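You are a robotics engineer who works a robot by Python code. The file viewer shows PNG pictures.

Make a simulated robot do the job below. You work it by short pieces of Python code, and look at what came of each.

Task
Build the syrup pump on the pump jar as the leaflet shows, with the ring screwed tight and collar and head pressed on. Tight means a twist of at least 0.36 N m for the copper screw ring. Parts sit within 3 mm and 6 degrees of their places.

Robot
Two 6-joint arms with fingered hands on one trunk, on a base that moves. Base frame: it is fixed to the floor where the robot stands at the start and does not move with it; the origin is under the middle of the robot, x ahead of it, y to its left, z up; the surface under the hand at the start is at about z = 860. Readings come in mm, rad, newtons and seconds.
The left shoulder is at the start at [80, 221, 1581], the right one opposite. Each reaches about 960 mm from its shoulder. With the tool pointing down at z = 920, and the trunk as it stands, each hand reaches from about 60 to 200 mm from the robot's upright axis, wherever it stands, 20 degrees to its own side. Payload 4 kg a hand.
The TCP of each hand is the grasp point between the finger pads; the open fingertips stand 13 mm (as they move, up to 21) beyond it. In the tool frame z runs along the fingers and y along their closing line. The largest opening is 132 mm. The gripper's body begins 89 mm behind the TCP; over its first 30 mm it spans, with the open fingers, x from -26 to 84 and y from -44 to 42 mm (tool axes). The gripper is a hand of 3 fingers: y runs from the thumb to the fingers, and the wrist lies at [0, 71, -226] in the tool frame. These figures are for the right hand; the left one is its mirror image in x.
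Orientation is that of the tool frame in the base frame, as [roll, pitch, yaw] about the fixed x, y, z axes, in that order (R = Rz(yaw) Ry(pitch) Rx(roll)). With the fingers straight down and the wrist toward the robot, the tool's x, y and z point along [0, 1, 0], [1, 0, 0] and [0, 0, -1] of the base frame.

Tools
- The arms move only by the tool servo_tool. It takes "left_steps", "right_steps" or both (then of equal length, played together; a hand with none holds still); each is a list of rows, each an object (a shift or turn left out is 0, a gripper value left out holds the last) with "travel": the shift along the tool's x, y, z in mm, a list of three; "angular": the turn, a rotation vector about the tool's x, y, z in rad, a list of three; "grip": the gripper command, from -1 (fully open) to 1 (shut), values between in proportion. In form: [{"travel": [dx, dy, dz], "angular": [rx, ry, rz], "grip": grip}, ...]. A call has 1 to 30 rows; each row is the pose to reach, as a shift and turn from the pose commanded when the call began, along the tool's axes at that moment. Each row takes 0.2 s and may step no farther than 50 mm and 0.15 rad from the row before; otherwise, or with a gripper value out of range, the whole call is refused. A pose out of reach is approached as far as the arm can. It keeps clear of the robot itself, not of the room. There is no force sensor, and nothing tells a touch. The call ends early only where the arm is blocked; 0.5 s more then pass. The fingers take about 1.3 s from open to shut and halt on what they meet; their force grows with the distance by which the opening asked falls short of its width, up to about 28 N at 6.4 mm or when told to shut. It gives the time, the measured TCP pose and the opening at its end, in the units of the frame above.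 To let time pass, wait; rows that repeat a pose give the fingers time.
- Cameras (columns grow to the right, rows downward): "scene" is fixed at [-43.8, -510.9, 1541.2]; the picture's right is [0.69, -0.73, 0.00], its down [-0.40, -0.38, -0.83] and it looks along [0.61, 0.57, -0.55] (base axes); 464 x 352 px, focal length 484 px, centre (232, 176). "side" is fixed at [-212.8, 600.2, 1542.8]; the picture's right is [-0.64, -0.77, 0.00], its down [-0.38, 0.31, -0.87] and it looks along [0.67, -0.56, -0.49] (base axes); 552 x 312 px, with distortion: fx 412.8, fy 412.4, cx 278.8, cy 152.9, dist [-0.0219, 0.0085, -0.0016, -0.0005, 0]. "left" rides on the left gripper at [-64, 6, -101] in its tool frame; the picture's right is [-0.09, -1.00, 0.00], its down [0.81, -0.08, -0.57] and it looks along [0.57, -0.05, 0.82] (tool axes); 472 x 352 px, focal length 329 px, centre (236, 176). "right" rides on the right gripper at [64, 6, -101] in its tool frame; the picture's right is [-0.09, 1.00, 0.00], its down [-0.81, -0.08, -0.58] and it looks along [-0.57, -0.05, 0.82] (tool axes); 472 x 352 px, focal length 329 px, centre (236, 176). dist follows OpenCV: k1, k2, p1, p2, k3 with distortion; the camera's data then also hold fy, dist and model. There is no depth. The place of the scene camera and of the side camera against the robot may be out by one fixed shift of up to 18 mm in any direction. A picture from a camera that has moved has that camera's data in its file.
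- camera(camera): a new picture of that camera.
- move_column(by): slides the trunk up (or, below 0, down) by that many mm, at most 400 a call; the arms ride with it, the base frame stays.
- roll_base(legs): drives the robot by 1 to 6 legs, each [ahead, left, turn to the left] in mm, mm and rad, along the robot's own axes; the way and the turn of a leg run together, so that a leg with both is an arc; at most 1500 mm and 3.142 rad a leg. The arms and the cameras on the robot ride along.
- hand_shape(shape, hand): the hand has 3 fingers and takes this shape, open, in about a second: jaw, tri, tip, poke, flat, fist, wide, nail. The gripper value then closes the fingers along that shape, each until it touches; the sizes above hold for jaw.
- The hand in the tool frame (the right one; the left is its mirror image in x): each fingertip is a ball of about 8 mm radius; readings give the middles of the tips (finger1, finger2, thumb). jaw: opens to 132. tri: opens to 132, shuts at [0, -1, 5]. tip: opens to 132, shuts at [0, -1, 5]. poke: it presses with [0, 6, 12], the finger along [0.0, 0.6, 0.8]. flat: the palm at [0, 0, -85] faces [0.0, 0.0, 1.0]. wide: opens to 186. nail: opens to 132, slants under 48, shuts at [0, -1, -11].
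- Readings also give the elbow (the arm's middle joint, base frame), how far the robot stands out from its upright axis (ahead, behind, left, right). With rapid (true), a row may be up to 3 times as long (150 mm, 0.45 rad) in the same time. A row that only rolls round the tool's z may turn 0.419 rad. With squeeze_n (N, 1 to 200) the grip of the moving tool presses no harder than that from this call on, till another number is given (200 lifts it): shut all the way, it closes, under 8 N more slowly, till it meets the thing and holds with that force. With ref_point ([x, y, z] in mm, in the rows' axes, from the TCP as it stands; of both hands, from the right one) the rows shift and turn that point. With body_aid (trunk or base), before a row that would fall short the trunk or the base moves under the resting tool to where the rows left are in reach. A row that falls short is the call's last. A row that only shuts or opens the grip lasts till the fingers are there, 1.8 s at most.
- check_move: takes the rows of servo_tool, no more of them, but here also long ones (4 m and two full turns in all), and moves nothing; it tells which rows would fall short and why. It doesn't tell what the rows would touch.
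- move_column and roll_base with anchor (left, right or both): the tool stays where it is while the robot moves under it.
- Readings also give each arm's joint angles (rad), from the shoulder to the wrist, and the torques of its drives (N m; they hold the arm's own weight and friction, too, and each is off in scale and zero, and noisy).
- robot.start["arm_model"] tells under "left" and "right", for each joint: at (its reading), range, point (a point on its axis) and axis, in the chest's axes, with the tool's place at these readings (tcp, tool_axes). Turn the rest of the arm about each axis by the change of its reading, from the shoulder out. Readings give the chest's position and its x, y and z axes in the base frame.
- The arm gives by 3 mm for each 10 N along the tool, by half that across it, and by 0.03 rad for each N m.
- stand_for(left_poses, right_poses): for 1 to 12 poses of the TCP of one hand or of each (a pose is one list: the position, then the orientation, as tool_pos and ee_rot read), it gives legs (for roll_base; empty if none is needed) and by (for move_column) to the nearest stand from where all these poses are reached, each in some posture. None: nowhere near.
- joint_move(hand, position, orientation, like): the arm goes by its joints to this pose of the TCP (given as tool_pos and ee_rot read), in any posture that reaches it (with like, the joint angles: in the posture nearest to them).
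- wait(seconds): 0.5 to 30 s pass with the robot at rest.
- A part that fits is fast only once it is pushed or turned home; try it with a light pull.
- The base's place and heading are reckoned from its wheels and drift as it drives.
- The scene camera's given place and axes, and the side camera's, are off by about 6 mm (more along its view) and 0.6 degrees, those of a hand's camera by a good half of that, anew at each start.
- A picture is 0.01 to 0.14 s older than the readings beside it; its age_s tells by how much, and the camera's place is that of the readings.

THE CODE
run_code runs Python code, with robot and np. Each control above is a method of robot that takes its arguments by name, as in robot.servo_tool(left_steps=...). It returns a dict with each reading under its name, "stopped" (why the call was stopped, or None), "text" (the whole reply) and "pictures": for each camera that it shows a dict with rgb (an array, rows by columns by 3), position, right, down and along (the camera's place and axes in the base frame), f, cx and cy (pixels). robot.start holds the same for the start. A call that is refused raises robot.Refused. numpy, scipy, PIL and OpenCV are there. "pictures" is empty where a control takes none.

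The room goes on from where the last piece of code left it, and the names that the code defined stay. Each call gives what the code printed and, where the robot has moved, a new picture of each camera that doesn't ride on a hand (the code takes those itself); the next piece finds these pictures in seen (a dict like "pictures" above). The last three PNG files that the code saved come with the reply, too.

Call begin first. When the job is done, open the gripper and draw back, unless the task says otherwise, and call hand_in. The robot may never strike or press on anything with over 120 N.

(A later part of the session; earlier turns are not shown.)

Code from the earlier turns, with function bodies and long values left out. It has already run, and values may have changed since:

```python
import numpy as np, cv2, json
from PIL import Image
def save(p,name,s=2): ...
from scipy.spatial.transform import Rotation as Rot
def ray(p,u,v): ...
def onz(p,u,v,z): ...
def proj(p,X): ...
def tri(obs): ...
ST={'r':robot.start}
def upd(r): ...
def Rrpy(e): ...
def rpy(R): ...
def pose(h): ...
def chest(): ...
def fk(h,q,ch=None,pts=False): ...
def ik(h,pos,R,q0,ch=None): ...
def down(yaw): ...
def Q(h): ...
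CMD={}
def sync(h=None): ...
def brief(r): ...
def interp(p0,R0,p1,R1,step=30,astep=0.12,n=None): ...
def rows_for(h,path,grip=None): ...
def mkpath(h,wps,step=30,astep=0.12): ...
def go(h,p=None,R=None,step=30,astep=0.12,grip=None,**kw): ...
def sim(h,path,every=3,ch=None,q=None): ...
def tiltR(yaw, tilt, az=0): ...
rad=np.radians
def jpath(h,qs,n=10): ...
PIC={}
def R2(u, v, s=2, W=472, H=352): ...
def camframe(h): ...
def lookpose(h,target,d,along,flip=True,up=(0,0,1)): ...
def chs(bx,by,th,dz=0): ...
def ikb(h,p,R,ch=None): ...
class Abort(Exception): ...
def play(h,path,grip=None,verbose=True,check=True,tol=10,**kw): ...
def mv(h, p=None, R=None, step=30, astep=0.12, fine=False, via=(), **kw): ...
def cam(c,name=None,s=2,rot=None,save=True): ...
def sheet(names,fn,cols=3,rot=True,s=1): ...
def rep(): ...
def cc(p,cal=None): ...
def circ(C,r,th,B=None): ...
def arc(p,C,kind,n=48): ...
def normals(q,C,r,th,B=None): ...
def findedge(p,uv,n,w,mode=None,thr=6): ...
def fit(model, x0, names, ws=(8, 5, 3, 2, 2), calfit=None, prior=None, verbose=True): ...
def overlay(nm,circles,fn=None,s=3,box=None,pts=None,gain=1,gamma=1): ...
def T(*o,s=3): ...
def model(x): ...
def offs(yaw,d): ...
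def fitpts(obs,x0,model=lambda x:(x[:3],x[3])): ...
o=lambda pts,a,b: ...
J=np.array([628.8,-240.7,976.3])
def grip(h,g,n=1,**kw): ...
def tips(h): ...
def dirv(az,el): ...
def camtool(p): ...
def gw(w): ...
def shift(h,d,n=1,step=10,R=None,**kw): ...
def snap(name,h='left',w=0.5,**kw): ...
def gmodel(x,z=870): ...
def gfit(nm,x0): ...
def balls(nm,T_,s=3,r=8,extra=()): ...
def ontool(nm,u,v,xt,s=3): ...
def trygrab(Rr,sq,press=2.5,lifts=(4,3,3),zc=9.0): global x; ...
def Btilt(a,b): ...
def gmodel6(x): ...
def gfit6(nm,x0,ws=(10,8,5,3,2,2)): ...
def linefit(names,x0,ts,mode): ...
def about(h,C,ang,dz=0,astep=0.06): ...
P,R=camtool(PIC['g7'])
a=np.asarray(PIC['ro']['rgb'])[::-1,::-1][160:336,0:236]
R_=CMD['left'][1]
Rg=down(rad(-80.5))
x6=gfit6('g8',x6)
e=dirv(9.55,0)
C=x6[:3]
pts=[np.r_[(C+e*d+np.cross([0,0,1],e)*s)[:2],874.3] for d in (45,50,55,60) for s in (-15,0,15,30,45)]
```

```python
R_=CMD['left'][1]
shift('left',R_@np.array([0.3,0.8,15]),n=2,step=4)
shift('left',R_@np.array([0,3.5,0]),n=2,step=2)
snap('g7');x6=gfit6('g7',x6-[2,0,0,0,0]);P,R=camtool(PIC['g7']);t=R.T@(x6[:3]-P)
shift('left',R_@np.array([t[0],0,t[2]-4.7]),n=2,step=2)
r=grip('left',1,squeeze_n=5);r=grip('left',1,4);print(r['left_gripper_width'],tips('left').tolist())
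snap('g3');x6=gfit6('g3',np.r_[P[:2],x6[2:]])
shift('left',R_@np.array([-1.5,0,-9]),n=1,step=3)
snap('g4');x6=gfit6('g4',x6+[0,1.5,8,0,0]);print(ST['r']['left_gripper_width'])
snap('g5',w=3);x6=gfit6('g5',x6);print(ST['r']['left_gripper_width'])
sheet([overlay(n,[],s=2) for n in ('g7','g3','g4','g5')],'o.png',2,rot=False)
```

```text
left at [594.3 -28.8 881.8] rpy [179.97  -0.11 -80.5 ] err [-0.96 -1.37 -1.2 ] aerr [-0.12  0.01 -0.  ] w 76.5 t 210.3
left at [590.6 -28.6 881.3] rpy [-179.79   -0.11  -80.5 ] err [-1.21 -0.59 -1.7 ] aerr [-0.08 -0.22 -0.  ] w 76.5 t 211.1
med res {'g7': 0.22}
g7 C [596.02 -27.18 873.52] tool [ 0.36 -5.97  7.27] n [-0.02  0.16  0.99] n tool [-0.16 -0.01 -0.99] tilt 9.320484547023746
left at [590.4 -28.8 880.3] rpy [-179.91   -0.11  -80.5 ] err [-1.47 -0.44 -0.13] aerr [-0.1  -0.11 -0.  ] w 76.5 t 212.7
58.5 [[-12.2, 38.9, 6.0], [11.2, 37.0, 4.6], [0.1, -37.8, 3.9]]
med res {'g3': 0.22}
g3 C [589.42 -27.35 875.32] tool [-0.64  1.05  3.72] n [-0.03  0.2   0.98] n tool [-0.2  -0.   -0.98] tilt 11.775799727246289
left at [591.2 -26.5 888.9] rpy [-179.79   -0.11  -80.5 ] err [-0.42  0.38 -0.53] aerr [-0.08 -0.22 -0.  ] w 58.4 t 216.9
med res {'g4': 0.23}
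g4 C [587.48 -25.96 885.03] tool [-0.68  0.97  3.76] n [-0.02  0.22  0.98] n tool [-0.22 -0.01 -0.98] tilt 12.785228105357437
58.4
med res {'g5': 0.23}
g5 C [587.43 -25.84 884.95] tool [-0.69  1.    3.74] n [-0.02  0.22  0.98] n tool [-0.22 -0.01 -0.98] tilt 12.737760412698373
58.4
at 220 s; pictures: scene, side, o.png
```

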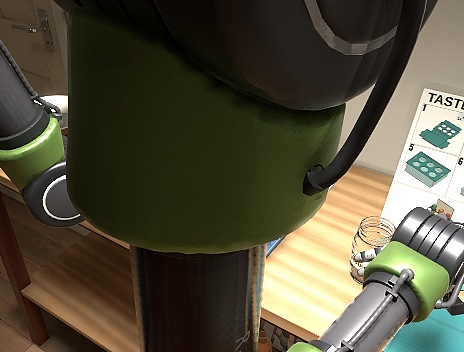

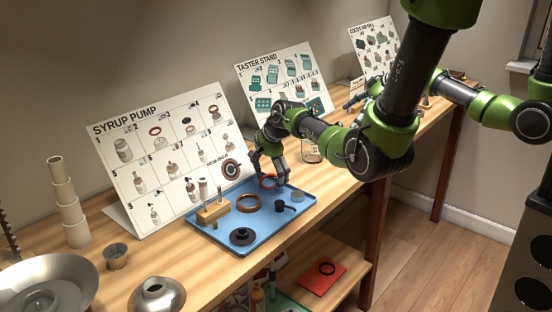

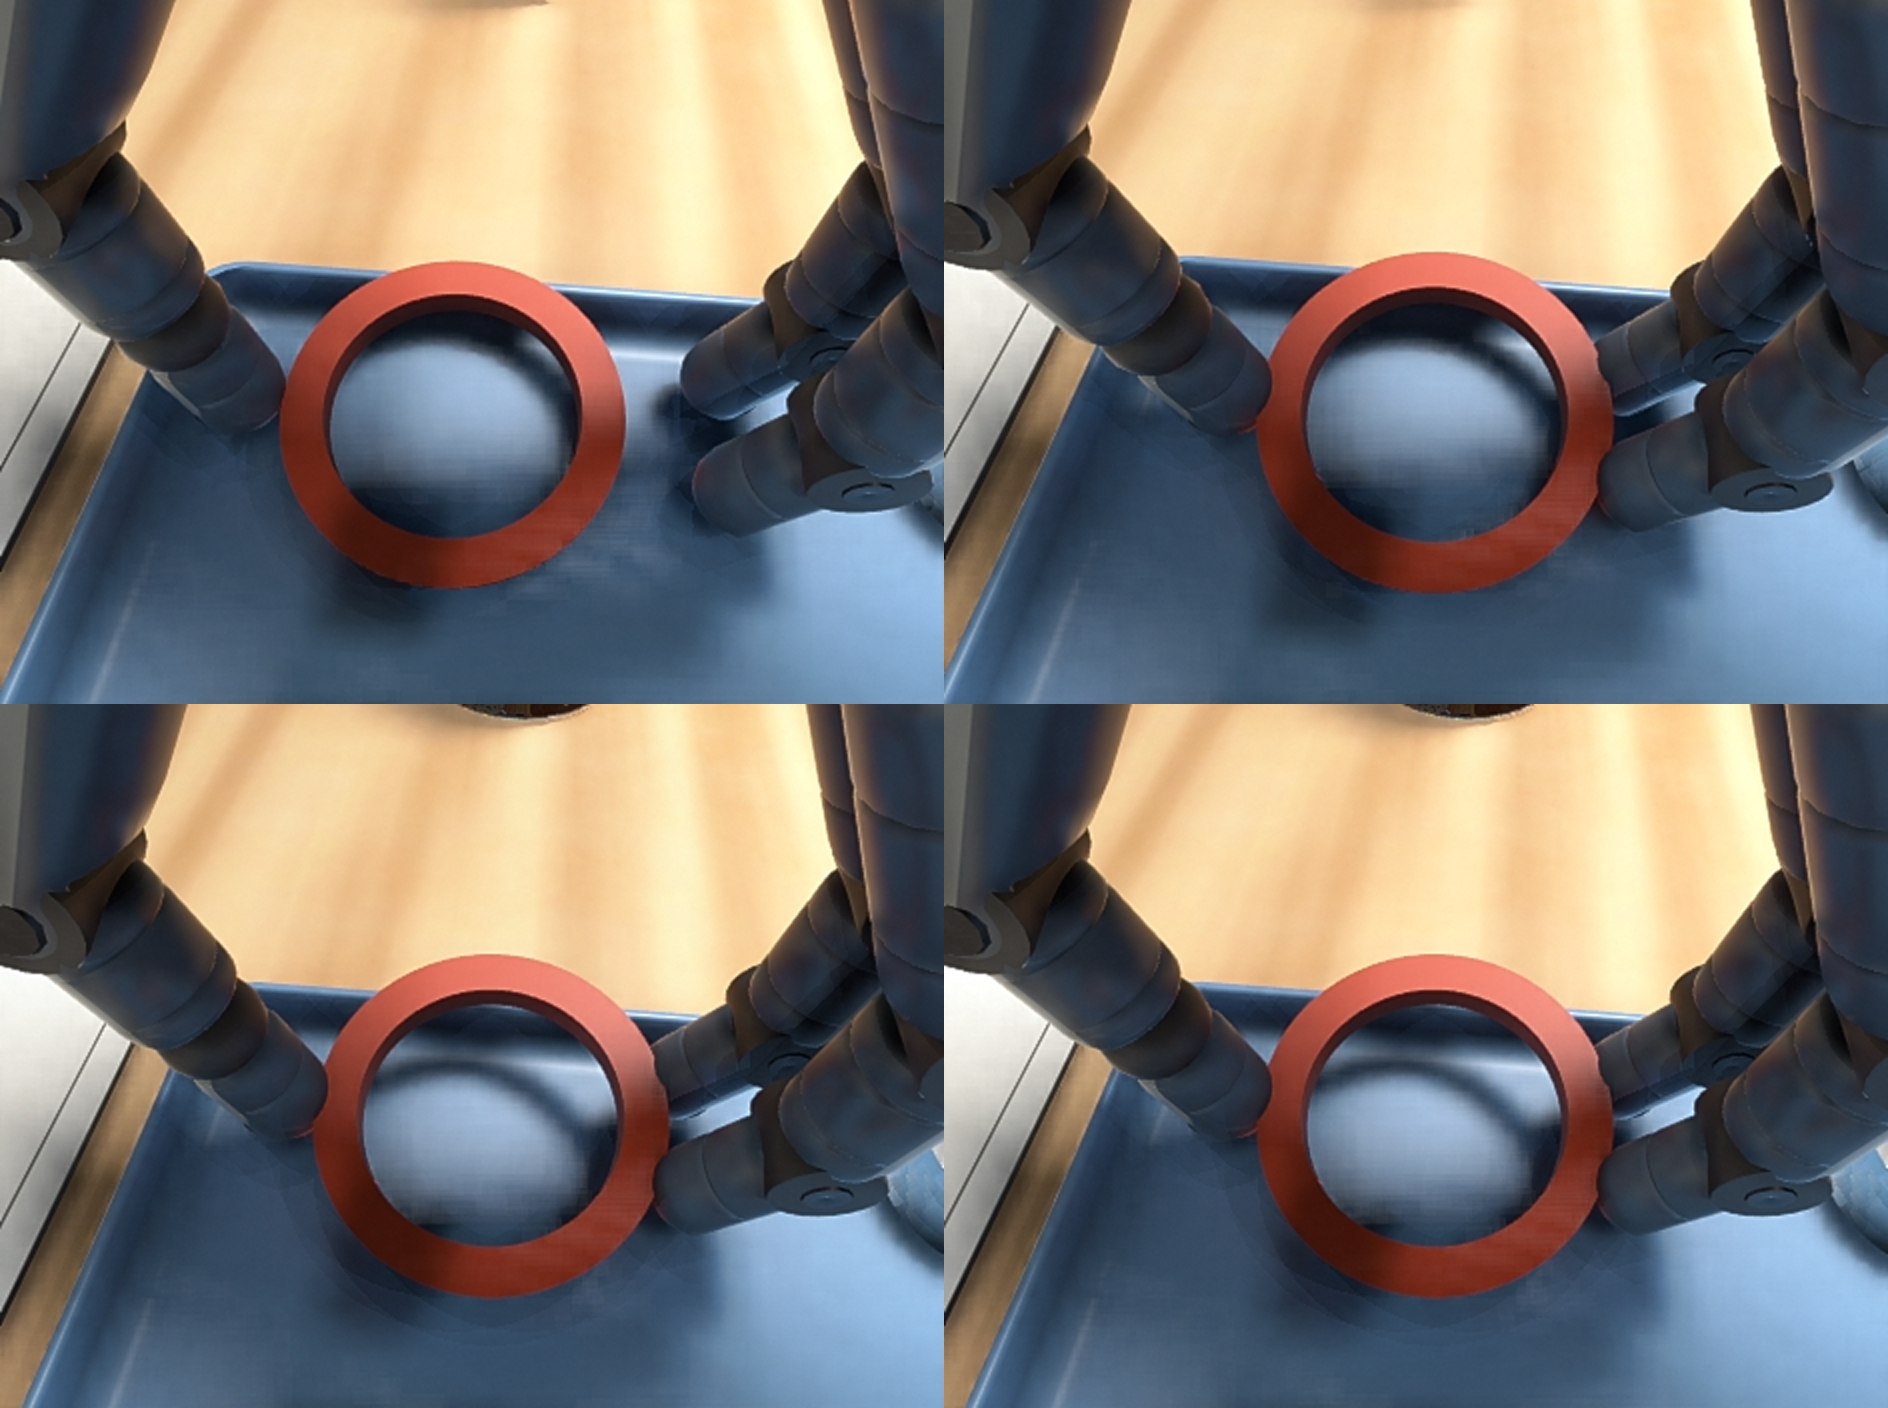

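```python
P,R=camtool(PIC['g5']);gt=R.T@(x6[:3]-P);gn=R.T@Btilt(*x6[3:5])[:,2]
def levelR(yaw,ntool):
    R0=down(yaw);n=R0@ntool;ax=np.cross(n,[0,0,1]);s=np.linalg.norm(ax)
    return Rot.from_rotvec(ax/max(s,1e-9)*np.arcsin(s)).as_matrix()@R0
Rl=levelR(rad(-55),gn);print(Rl@gn,np.degrees(rpy(Rl)))
mv('left',[590,-40,1010],down(rad(-70)),step=20)
mv('left',J+[0,0,32]-Rl@gt,Rl,step=20,astep=0.08)
mv('left',J+[0,0,16]-Rl@gt,Rl,step=8)
snap('a0');cam('right','b0',save=False)
x6=gfit6('a0',np.r_[J+[0,0,16],0,0])
sheet([overlay('a0',[(J,31.8)],s=2),overlay('b0',[(J,31.8)]+gmodel6(x6)[:1],s=2)],'o.png',2,rot=False)
```

```text
[0. 0. 1.] [-179.27   12.63  -54.92]
left at [ 590.8  -41.  1009.8] rpy [-179.91    0.11  -69.84] err [ 0.8 -1.  -0.2] aerr [ 0.14 -0.05  0.16] w 58.4 t 222.4
left at [ 629.  -241.  1012.2] rpy [-179.45   12.49  -55.  ] err [-1.44  0.38  0.39] aerr [-0.22  0.06 -0.05] w 57.9 t 225.2
left at [ 630.7 -240.9  995.5] rpy [-179.05   12.72  -55.  ] err [ 0.26  0.48 -0.31] aerr [ 0.2  -0.13 -0.13] w 57.9 t 227.2
med res {'a0': 0.24}
a0 C [ 628.42 -240.24  993.31] tool [-0.8   1.03  3.48] n [-0.01  0.01  1.  ] n tool [-0.23 -0.01 -0.97] tilt 0.5889609731717632
at 228 s; pictures: scene, side, o.png
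```

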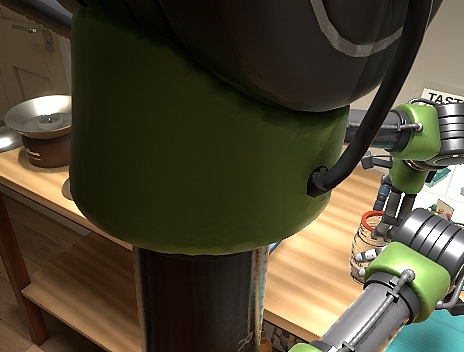

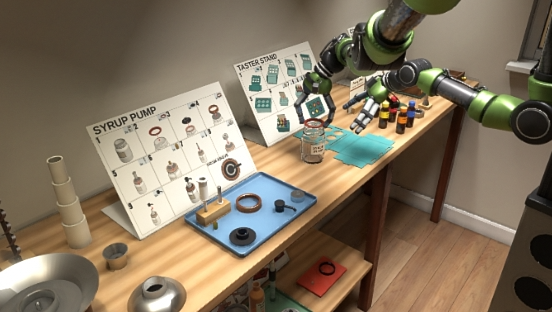

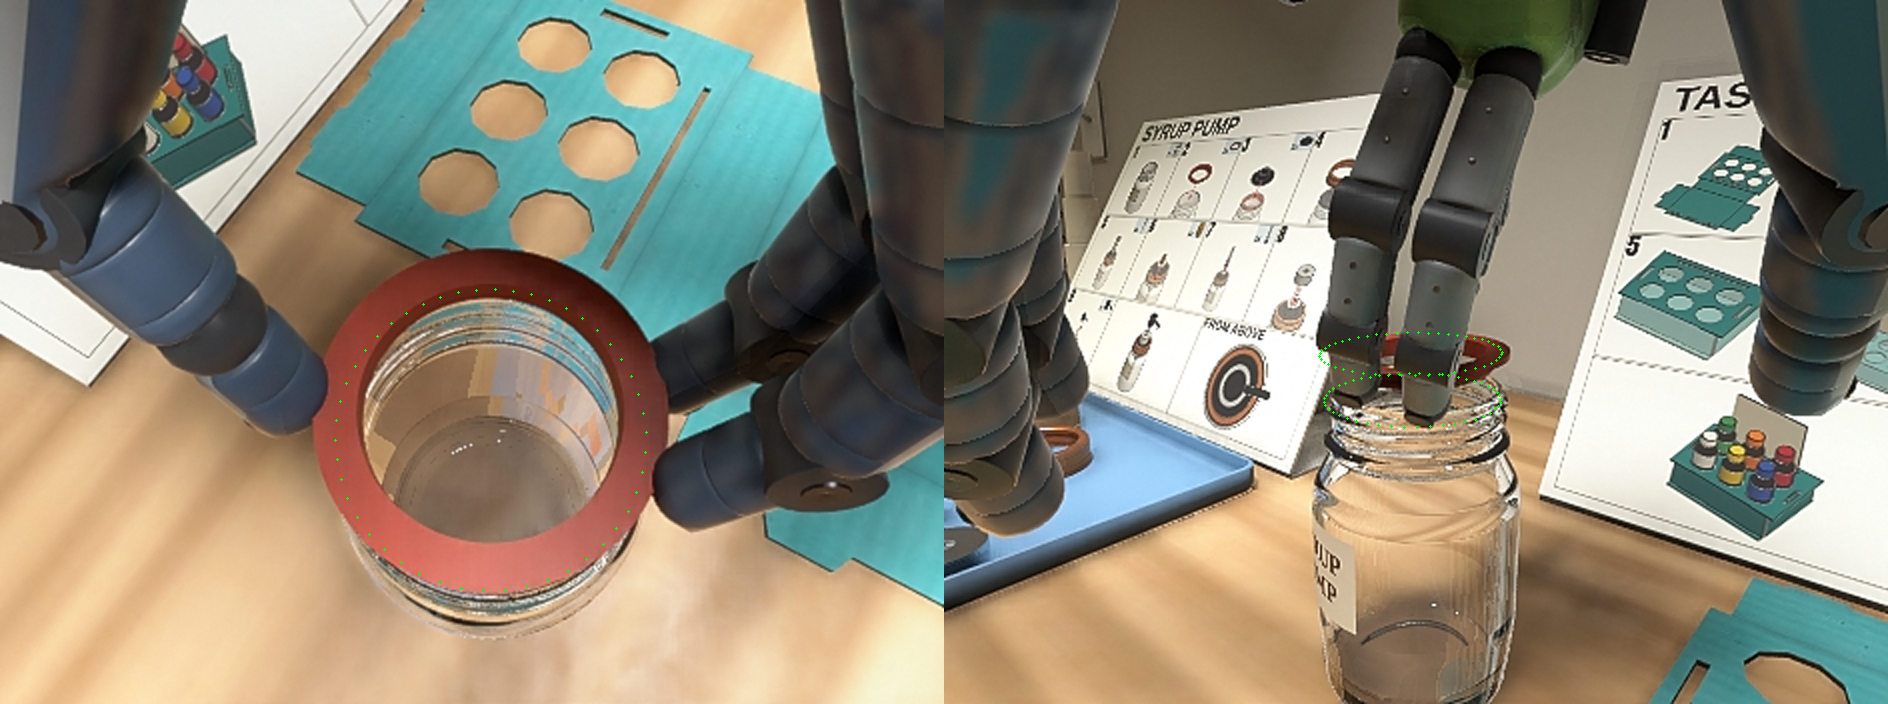

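```python
play('left',about('left',J,rad(14),dz=-3))
snap('a0');cam('right','b0',save=False)
x6=gfit6('a0',np.r_[J+[0,0,13],0,0])
def zoom(nm,C,hw=60,s=8,circles=(),gamma=1,pts=None,hh=None):
    p=PIC[nm];a=overlay(nm,list(circles),s=s,gamma=gamma,pts=pts);u,v=proj(cc(p),C)[0];H,W=p['rgb'].shape[:2]
    if p.get('hand') and p['down'][2]>0: u,v=W-1-u,H-1-v
    hh=hh or hw;u0=int(u-hw);v0=int(v-hh);pad=200*s
    a=np.pad(a,((pad,pad),(pad,pad),(0,0)))[pad+v0*s:pad+(v0+2*hh)*s,pad+u0*s:pad+(u0+2*hw)*s].copy()
    for k in range(-(-u0//10)*10,u0+2*hw,10):
        X=int((k-u0+.5)*s);cv2.line(a,(X,0),(X,10),(255,255,0),1);cv2.putText(a,str(k),(X-14,24),0,0.45,(255,255,0),1)
    for k in range(-(-v0//10)*10,v0+2*hh,10):
        Y=int((k-v0+.5)*s);cv2.line(a,(0,Y),(10,Y),(255,255,0),1);cv2.putText(a,str(k),(12,Y+5),0,0.45,(255,255,0),1)
    return a
def put(a,fn='o.png'): Image.fromarray(a).save(fn)
put(zoom('b0',J,65,10,hh=45))
put(zoom('a0',J,110,5,circles=[(J,31.8),(J-[0,0,17],34)]),'o2.png')
```

```text
Traceback (most recent call last):
  File "code40", line 2, in <module>
    play('left',about('left',J,rad(14),dz=-3))
    ~~~~^^^^^^^^^^^^^^^^^^^^^^^^^^^^^^^^^^^^^^
  File "code13", line 9, in play
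    if 'every row is in reach' not in t: raise Abort('NOT IN REACH: '+t)
                                         ^^^^^^^^^^^^^^^^^^^^^^^^^^^^^^^
Abort: NOT IN REACH: left hand would fall short: row 5 (row 5: the arm is stretched; short by 3.0 mm and 0.07 rad; the last pose is in reach with the trunk moved by -50.0 mm; with body_aid the robot looks for a place from which the rows are in reach)
left fingertips at the last pose, as now bent (base frame): [[596.0, -261.0, 988.0], [615.0, -275.0, 984.0], [656.0, -211.0, 989.0]]
at 228 s; pictures: scene, side
```

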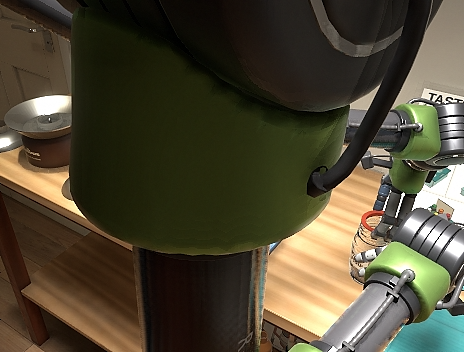

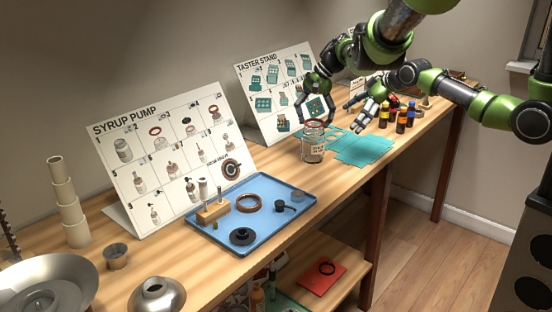

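```python
def zoom(nm,C,hw=60,s=8,circles=(),gamma=1,pts=None,hh=None):
    p=PIC[nm];a=overlay(nm,list(circles),s=s,gamma=gamma,pts=pts);u,v=proj(cc(p),C)[0];H,W=p['rgb'].shape[:2]
    if p.get('hand') and p['down'][2]>0: u,v=W-1-u,H-1-v
    hh=hh or hw;u0=int(u-hw);v0=int(v-hh);pad=200*s
    a=np.pad(a,((pad,pad),(pad,pad),(0,0)))[pad+v0*s:pad+(v0+2*hh)*s,pad+u0*s:pad+(u0+2*hw)*s].copy()
    for k in range(-(-u0//10)*10,u0+2*hw,10):
        X=int((k-u0+.5)*s);cv2.line(a,(X,0),(X,10),(255,255,0),1);cv2.putText(a,str(k),(X-14,24),0,0.45,(255,255,0),1)
    for k in range(-(-v0//10)*10,v0+2*hh,10):
        Y=int((k-v0+.5)*s);cv2.line(a,(0,Y),(10,Y),(255,255,0),1);cv2.putText(a,str(k),(12,Y+5),0,0.45,(255,255,0),1)
    return a
def put(a,fn='o.png'): Image.fromarray(a).save(fn)
play('left',about('left',J,rad(-5),dz=-3))
p,R=lookpose('right',J+[0,0,15],235,dirv(30,-12));print(p,ikb('right',p,R))
mv('right',p,R,step=15)
snap('a0');cam('right','b0',save=False)
x6=gfit6('a0',np.r_[J+[0,0,13],0,0]);print(Q('left'))
put(zoom('b0',J,65,10,hh=45))
put(zoom('a0',J,110,5,circles=[(J,31.8),(J-[0,0,17],34)]),'o2.png')
```

```text
left at [ 631.3 -241.2  992.2] rpy [-179.28   13.06  -59.7 ] err [ 0.92  0.32 -0.61] aerr [0.37 0.22 0.22] w 57.9 t 228.8
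[ 529.7  -297.91 1010.65] (array([-0.27, -0.28,  0.  ,  1.97, -0.67, -0.88, -1.42]), np.float64(2.411382902024323e-12))
right at [ 529.1 -299.7 1010.7] rpy [-174.64   42.57 -142.21] err [-0.6  -1.79  0.05] aerr [-0.33 -0.12  0.29] w 132.0 t 229.9
med res {'a0': 0.25}
a0 C [ 628.44 -240.01  990.51] tool [-0.72  1.01  3.47] n [-0.    0.01  1.  ] n tool [-0.23 -0.01 -0.97] tilt 0.3732108319135244
[-0.65  0.79  0.    0.63 -0.75 -1.36 -1.92]
at 230 s; pictures: scene, side, o.png, o2.png
```

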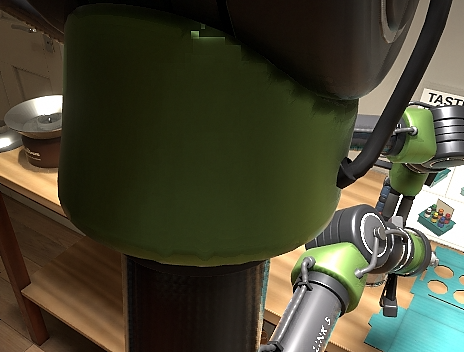

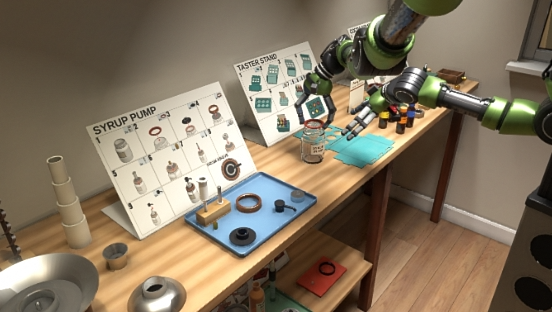

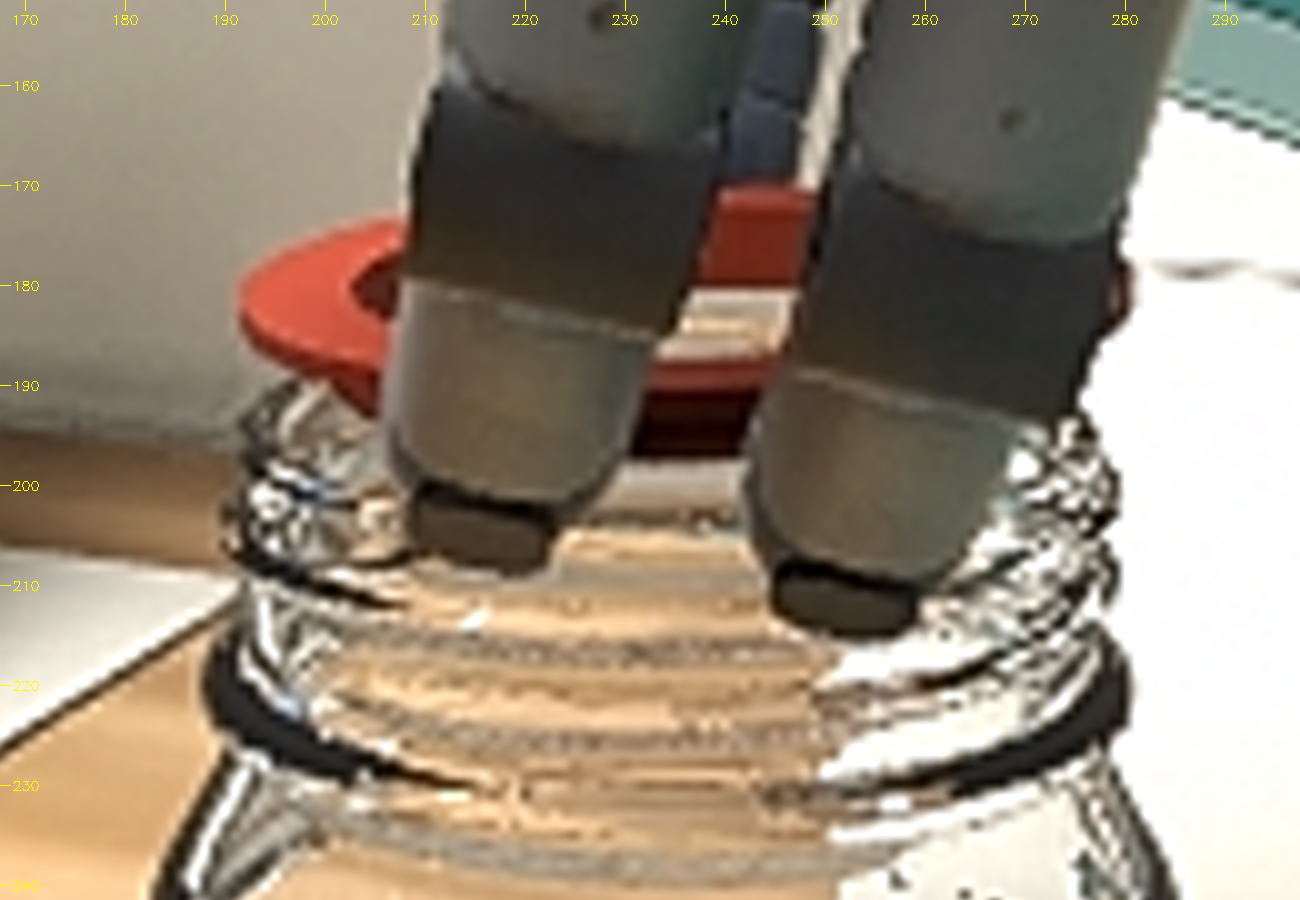

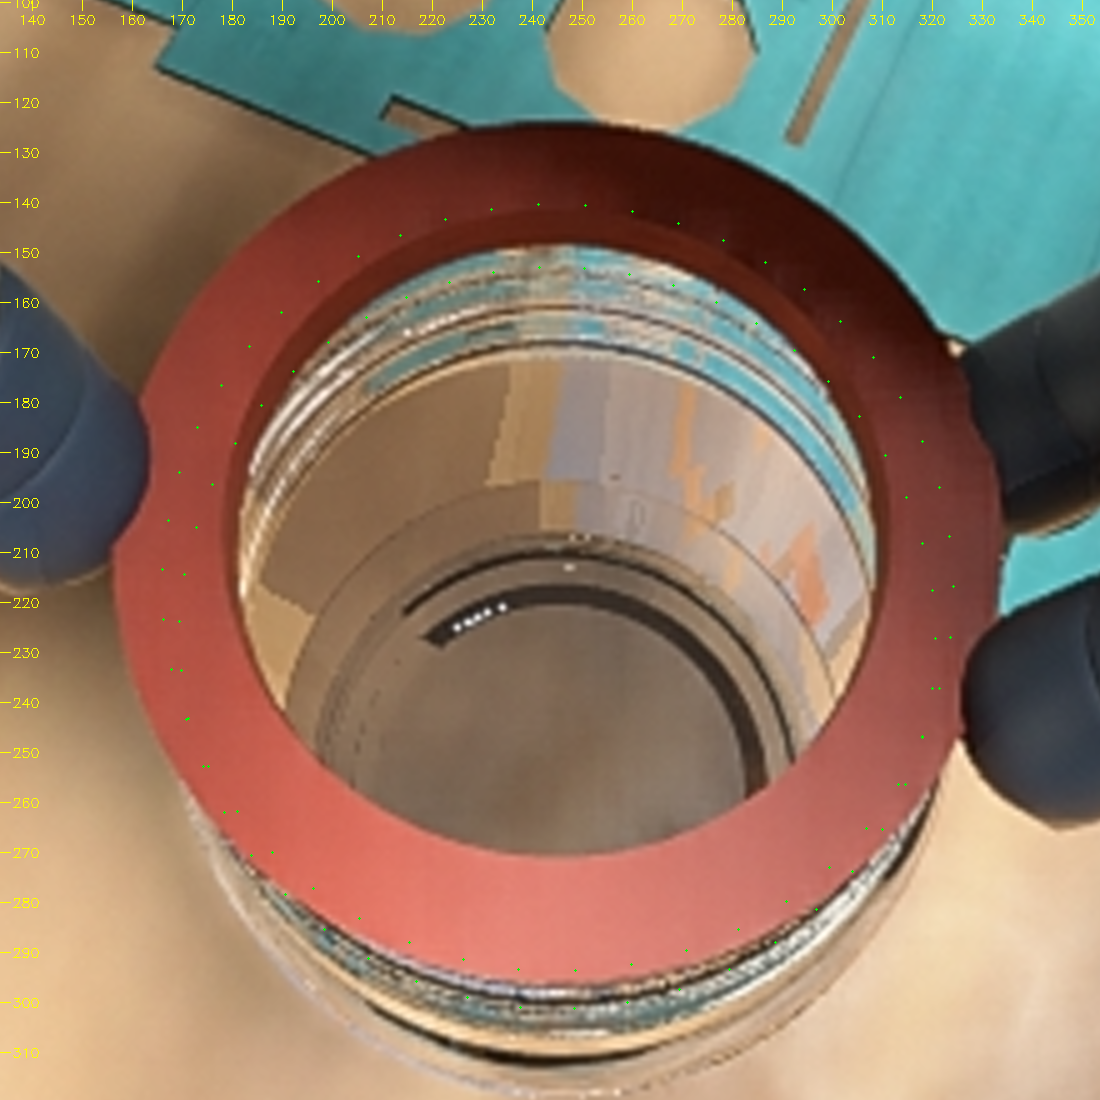

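```python
shift('left',-1.2*dirv(-60,0)+[0,0,-8],n=2,step=3)
snap('a0');cam('right','b0',save=False)
x6=gfit6('a0',np.r_[J+[0,0,6],0,0]);print(ST['r']['left_joint torques'])
put(zoom('b0',J,65,10,hh=45))
```

```text
left at [ 630.6 -241.1  986.7] rpy [-179.16   13.06  -59.7 ] err [ 0.82 -0.62  1.89] aerr [0.42 0.12 0.19] w 57.7 t 231.5
med res {'a0': 0.27}
a0 C [ 630.26 -238.85  984.82] tool [-1.27  0.18  2.  ] n [0.03 0.13 0.99] n tool [-0.31 -0.1  -0.94] tilt 7.448196642486787
[0.09, 17.04, 0.35, 6.86, -0.27, 0.1, 0.1]
at 232 s; pictures: scene, side, o.png
```

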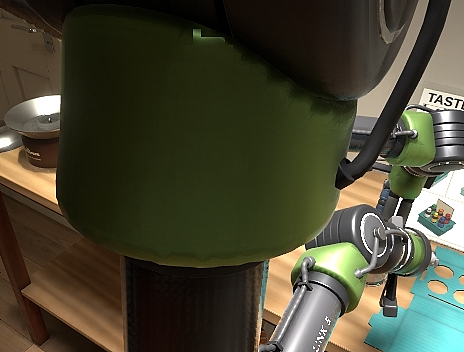

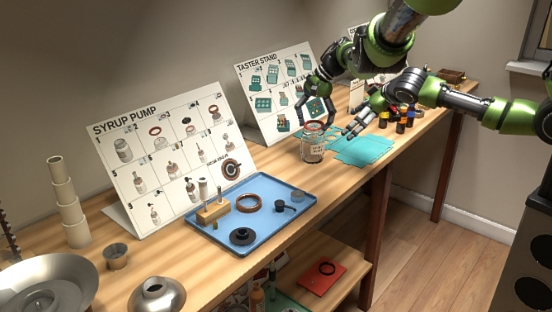

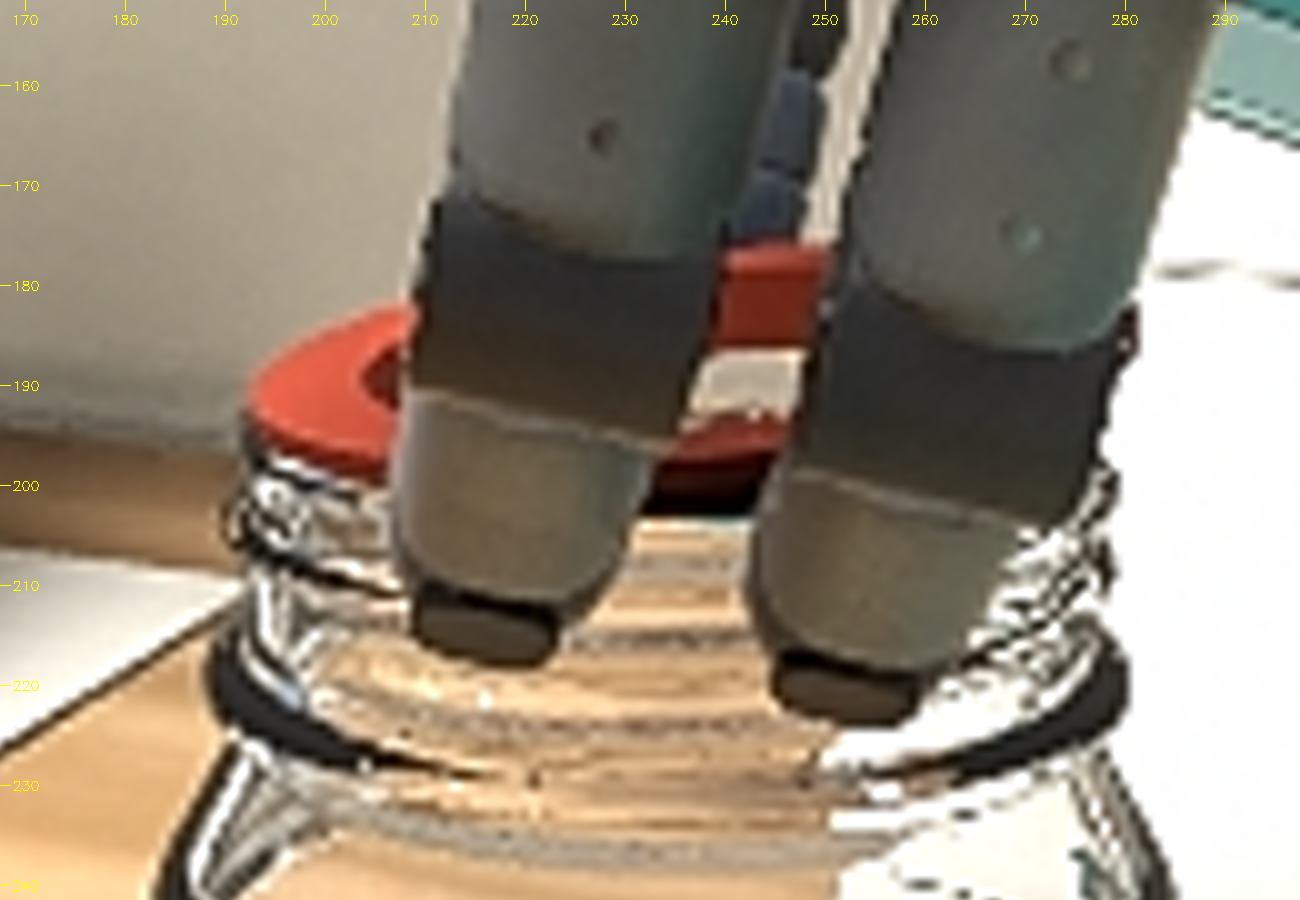

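```python
PIC['b_t']=PIC['b0'];PIC['a_t']=PIC['a0']
shift('left',[0,0,8],n=2,step=3)
snap('a0');cam('right','b0',save=False)
x6=gfit6('a0',x6+[0,0,6,0,0]);print(ST['r']['left_joint torques'])
put(zoom('b0',J,65,10,hh=45))
put(np.hstack([zoom('a_t',J,110,4),zoom('a0',J,110,4)]),'o2.png')
```

```text
left at [ 630.3 -240.8  992.2] rpy [-179.16   13.06  -59.7 ] err [ 0.52 -0.32 -0.61] aerr [0.42 0.12 0.19] w 56.8 t 233.1
med res {'a0': 0.25}
a0 C [ 629.63 -239.55  988.82] tool [-0.45  0.72  2.56] n [0.   0.16 0.99] n tool [-0.35 -0.09 -0.93] tilt 9.016127328380856
[0.01, 20.3, 0.38, 8.64, -0.59, -0.16, 0.0]
at 234 s; pictures: scene, side, o.png, o2.png
```

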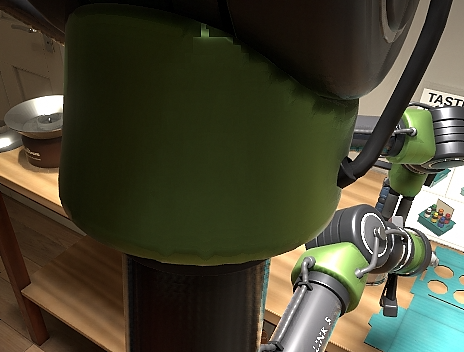

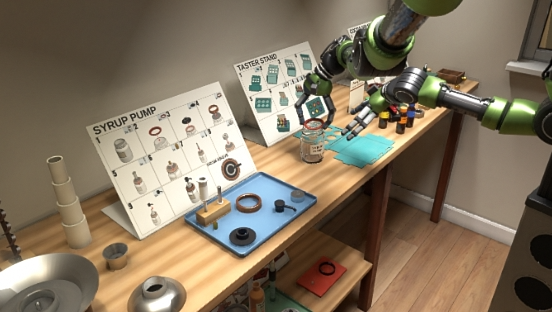

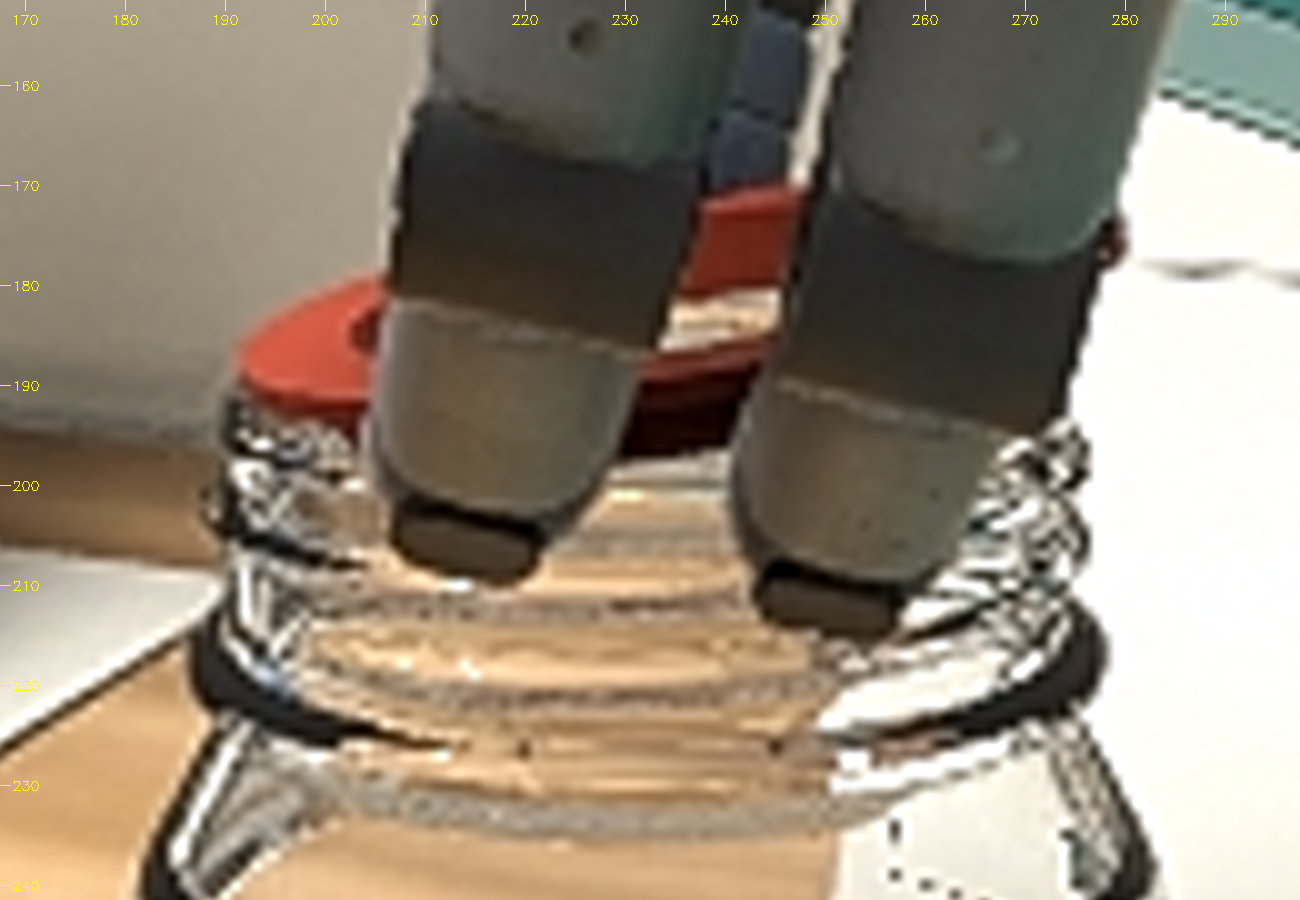

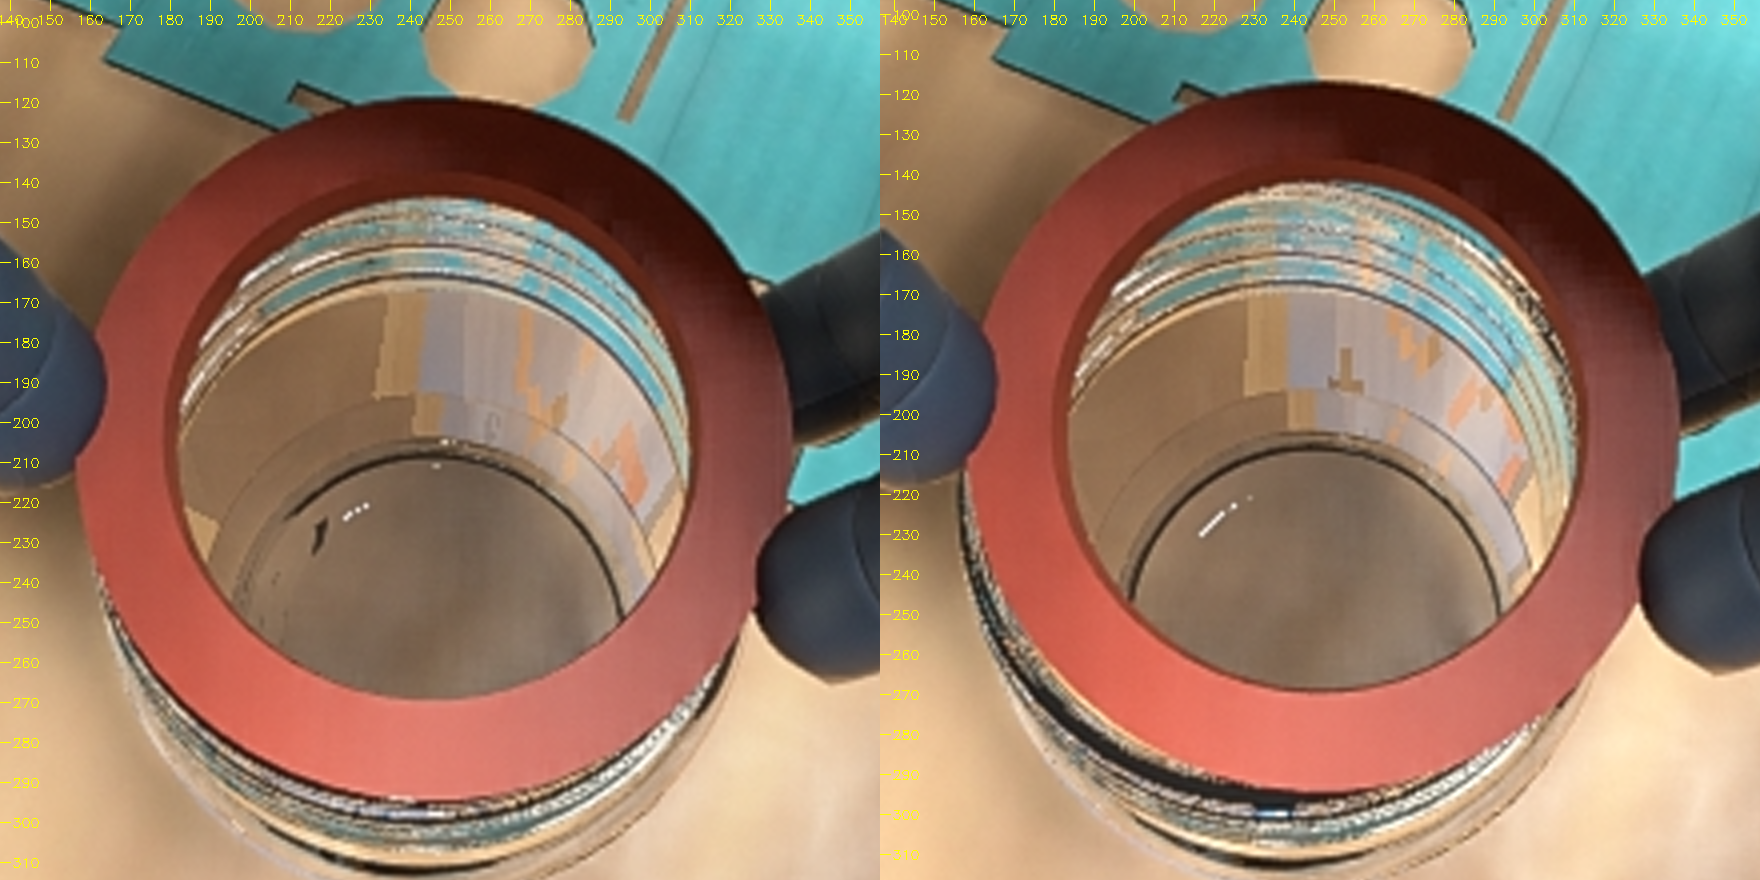

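```python
shift('left',3.5*dirv(225,0),n=2,step=0.7)
cam('right','b1',save=False)
shift('left',[0,0,8],n=2,step=1.5)
snap('a0',w=1.5);cam('right','b0',save=False)
x6=gfit6('a0',x6+[-2.5,-2.5,8,0,0]);print(ST['r']['left_joint torques'])
put(np.hstack([zoom('b1',J,65,7,hh=45),zoom('b0',J,65,7,hh=45)]))
put(zoom('a0',J,110,4,circles=[(J,31.8)]),'o2.png')
```

```text
left at [ 629.4 -241.8  992.3] rpy [-179.28   13.06  -59.76] err [ 2.1   1.15 -0.51] aerr [0.37 0.22 0.16] w 56.6 t 234.9
left at [ 628.8 -242.1  999.6] rpy [-179.28   13.06  -59.76] err [ 1.5   0.85 -1.21] aerr [0.37 0.22 0.16] w 56.3 t 236.4
med res {'a0': 0.22}
a0 C [ 626.81 -239.89  998.51] tool [-1.39  0.11  1.93] n [0.03 0.2  0.98] n tool [-0.37 -0.14 -0.92] tilt 11.674127966311202
[-0.58, 20.73, 0.11, 8.17, -0.47, -0.03, 0.04]
at 238 s; pictures: scene, side, o.png, o2.png
```

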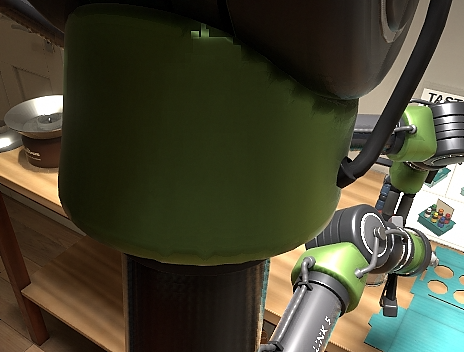

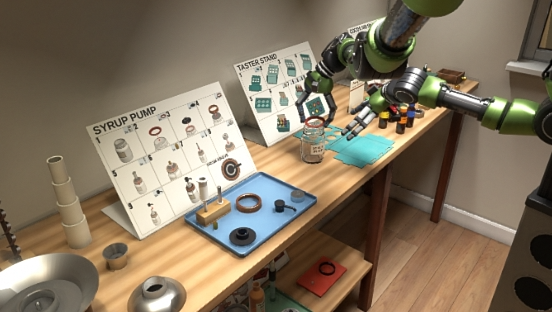

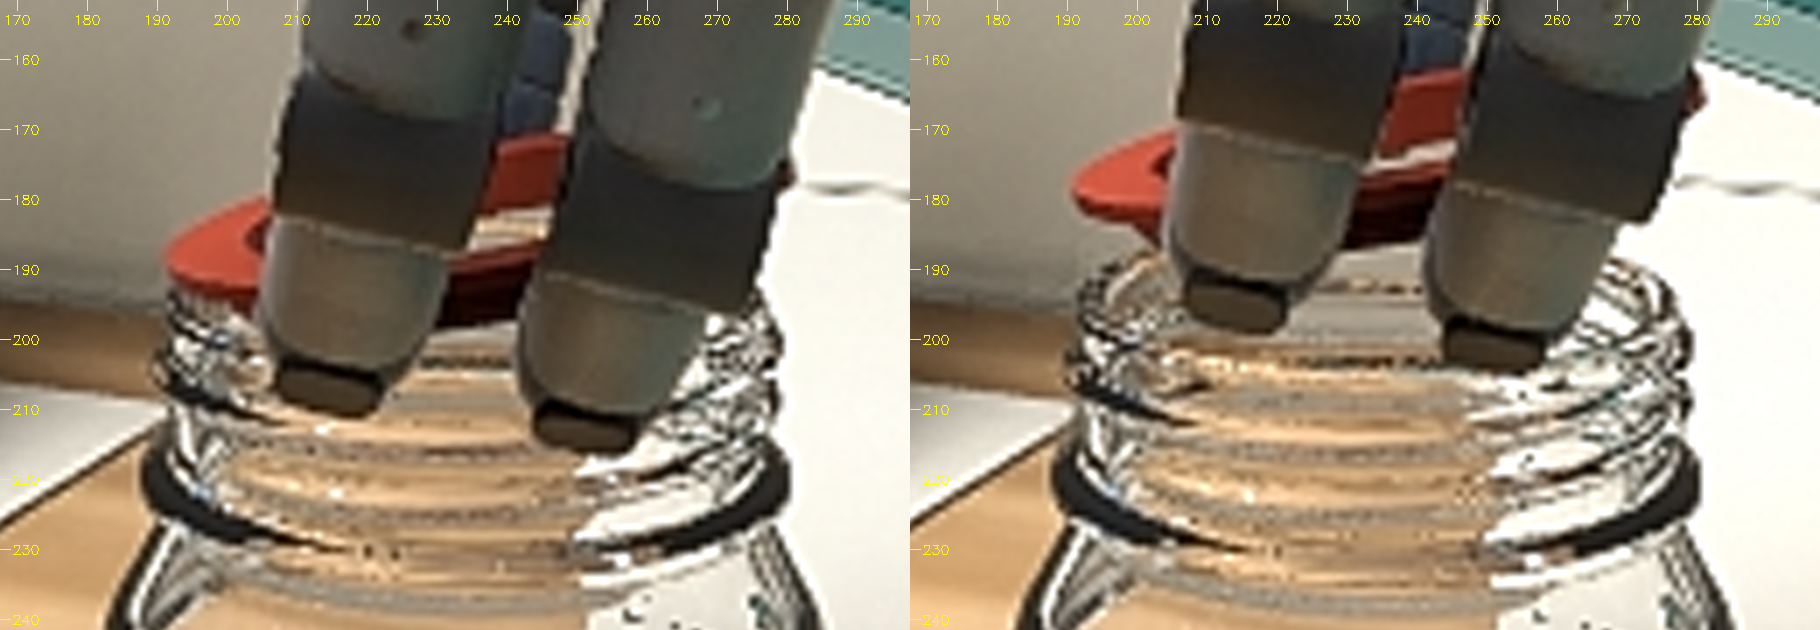

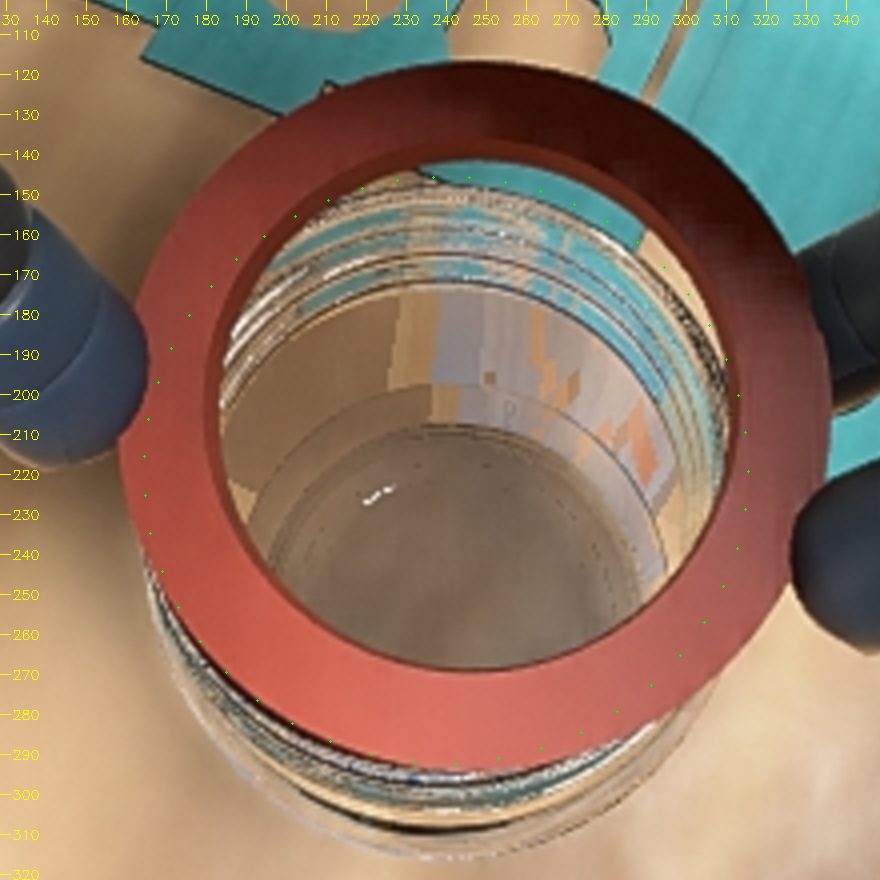

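```python
shift('left',1.3*dirv(30,0)-1.3*dirv(-60,0)+[0,0,-7.3],n=3,step=2.5)
snap('a0');cam('right','b0',save=False)
x6=gfit6('a0',x6+[0,1.5,-7,0,0])
put(zoom('b0',J,65,10,hh=45))
put(zoom('a0',J,110,4,circles=[(J,31.8)]),'o2.png')
```

```text
left at [ 628.2 -241.3  992.3] rpy [-179.28   13.06  -59.76] err [ 0.42 -0.12 -1.21] aerr [0.37 0.22 0.16] w 56.3 t 239.2
med res {'a0': 0.21}
a0 C [ 626.86 -239.13  989.79] tool [-0.43  0.71  2.47] n [-0.    0.15  0.99] n tool [-0.35 -0.09 -0.93] tilt 8.878101045198592
at 240 s; pictures: scene, side, o.png, o2.png
```

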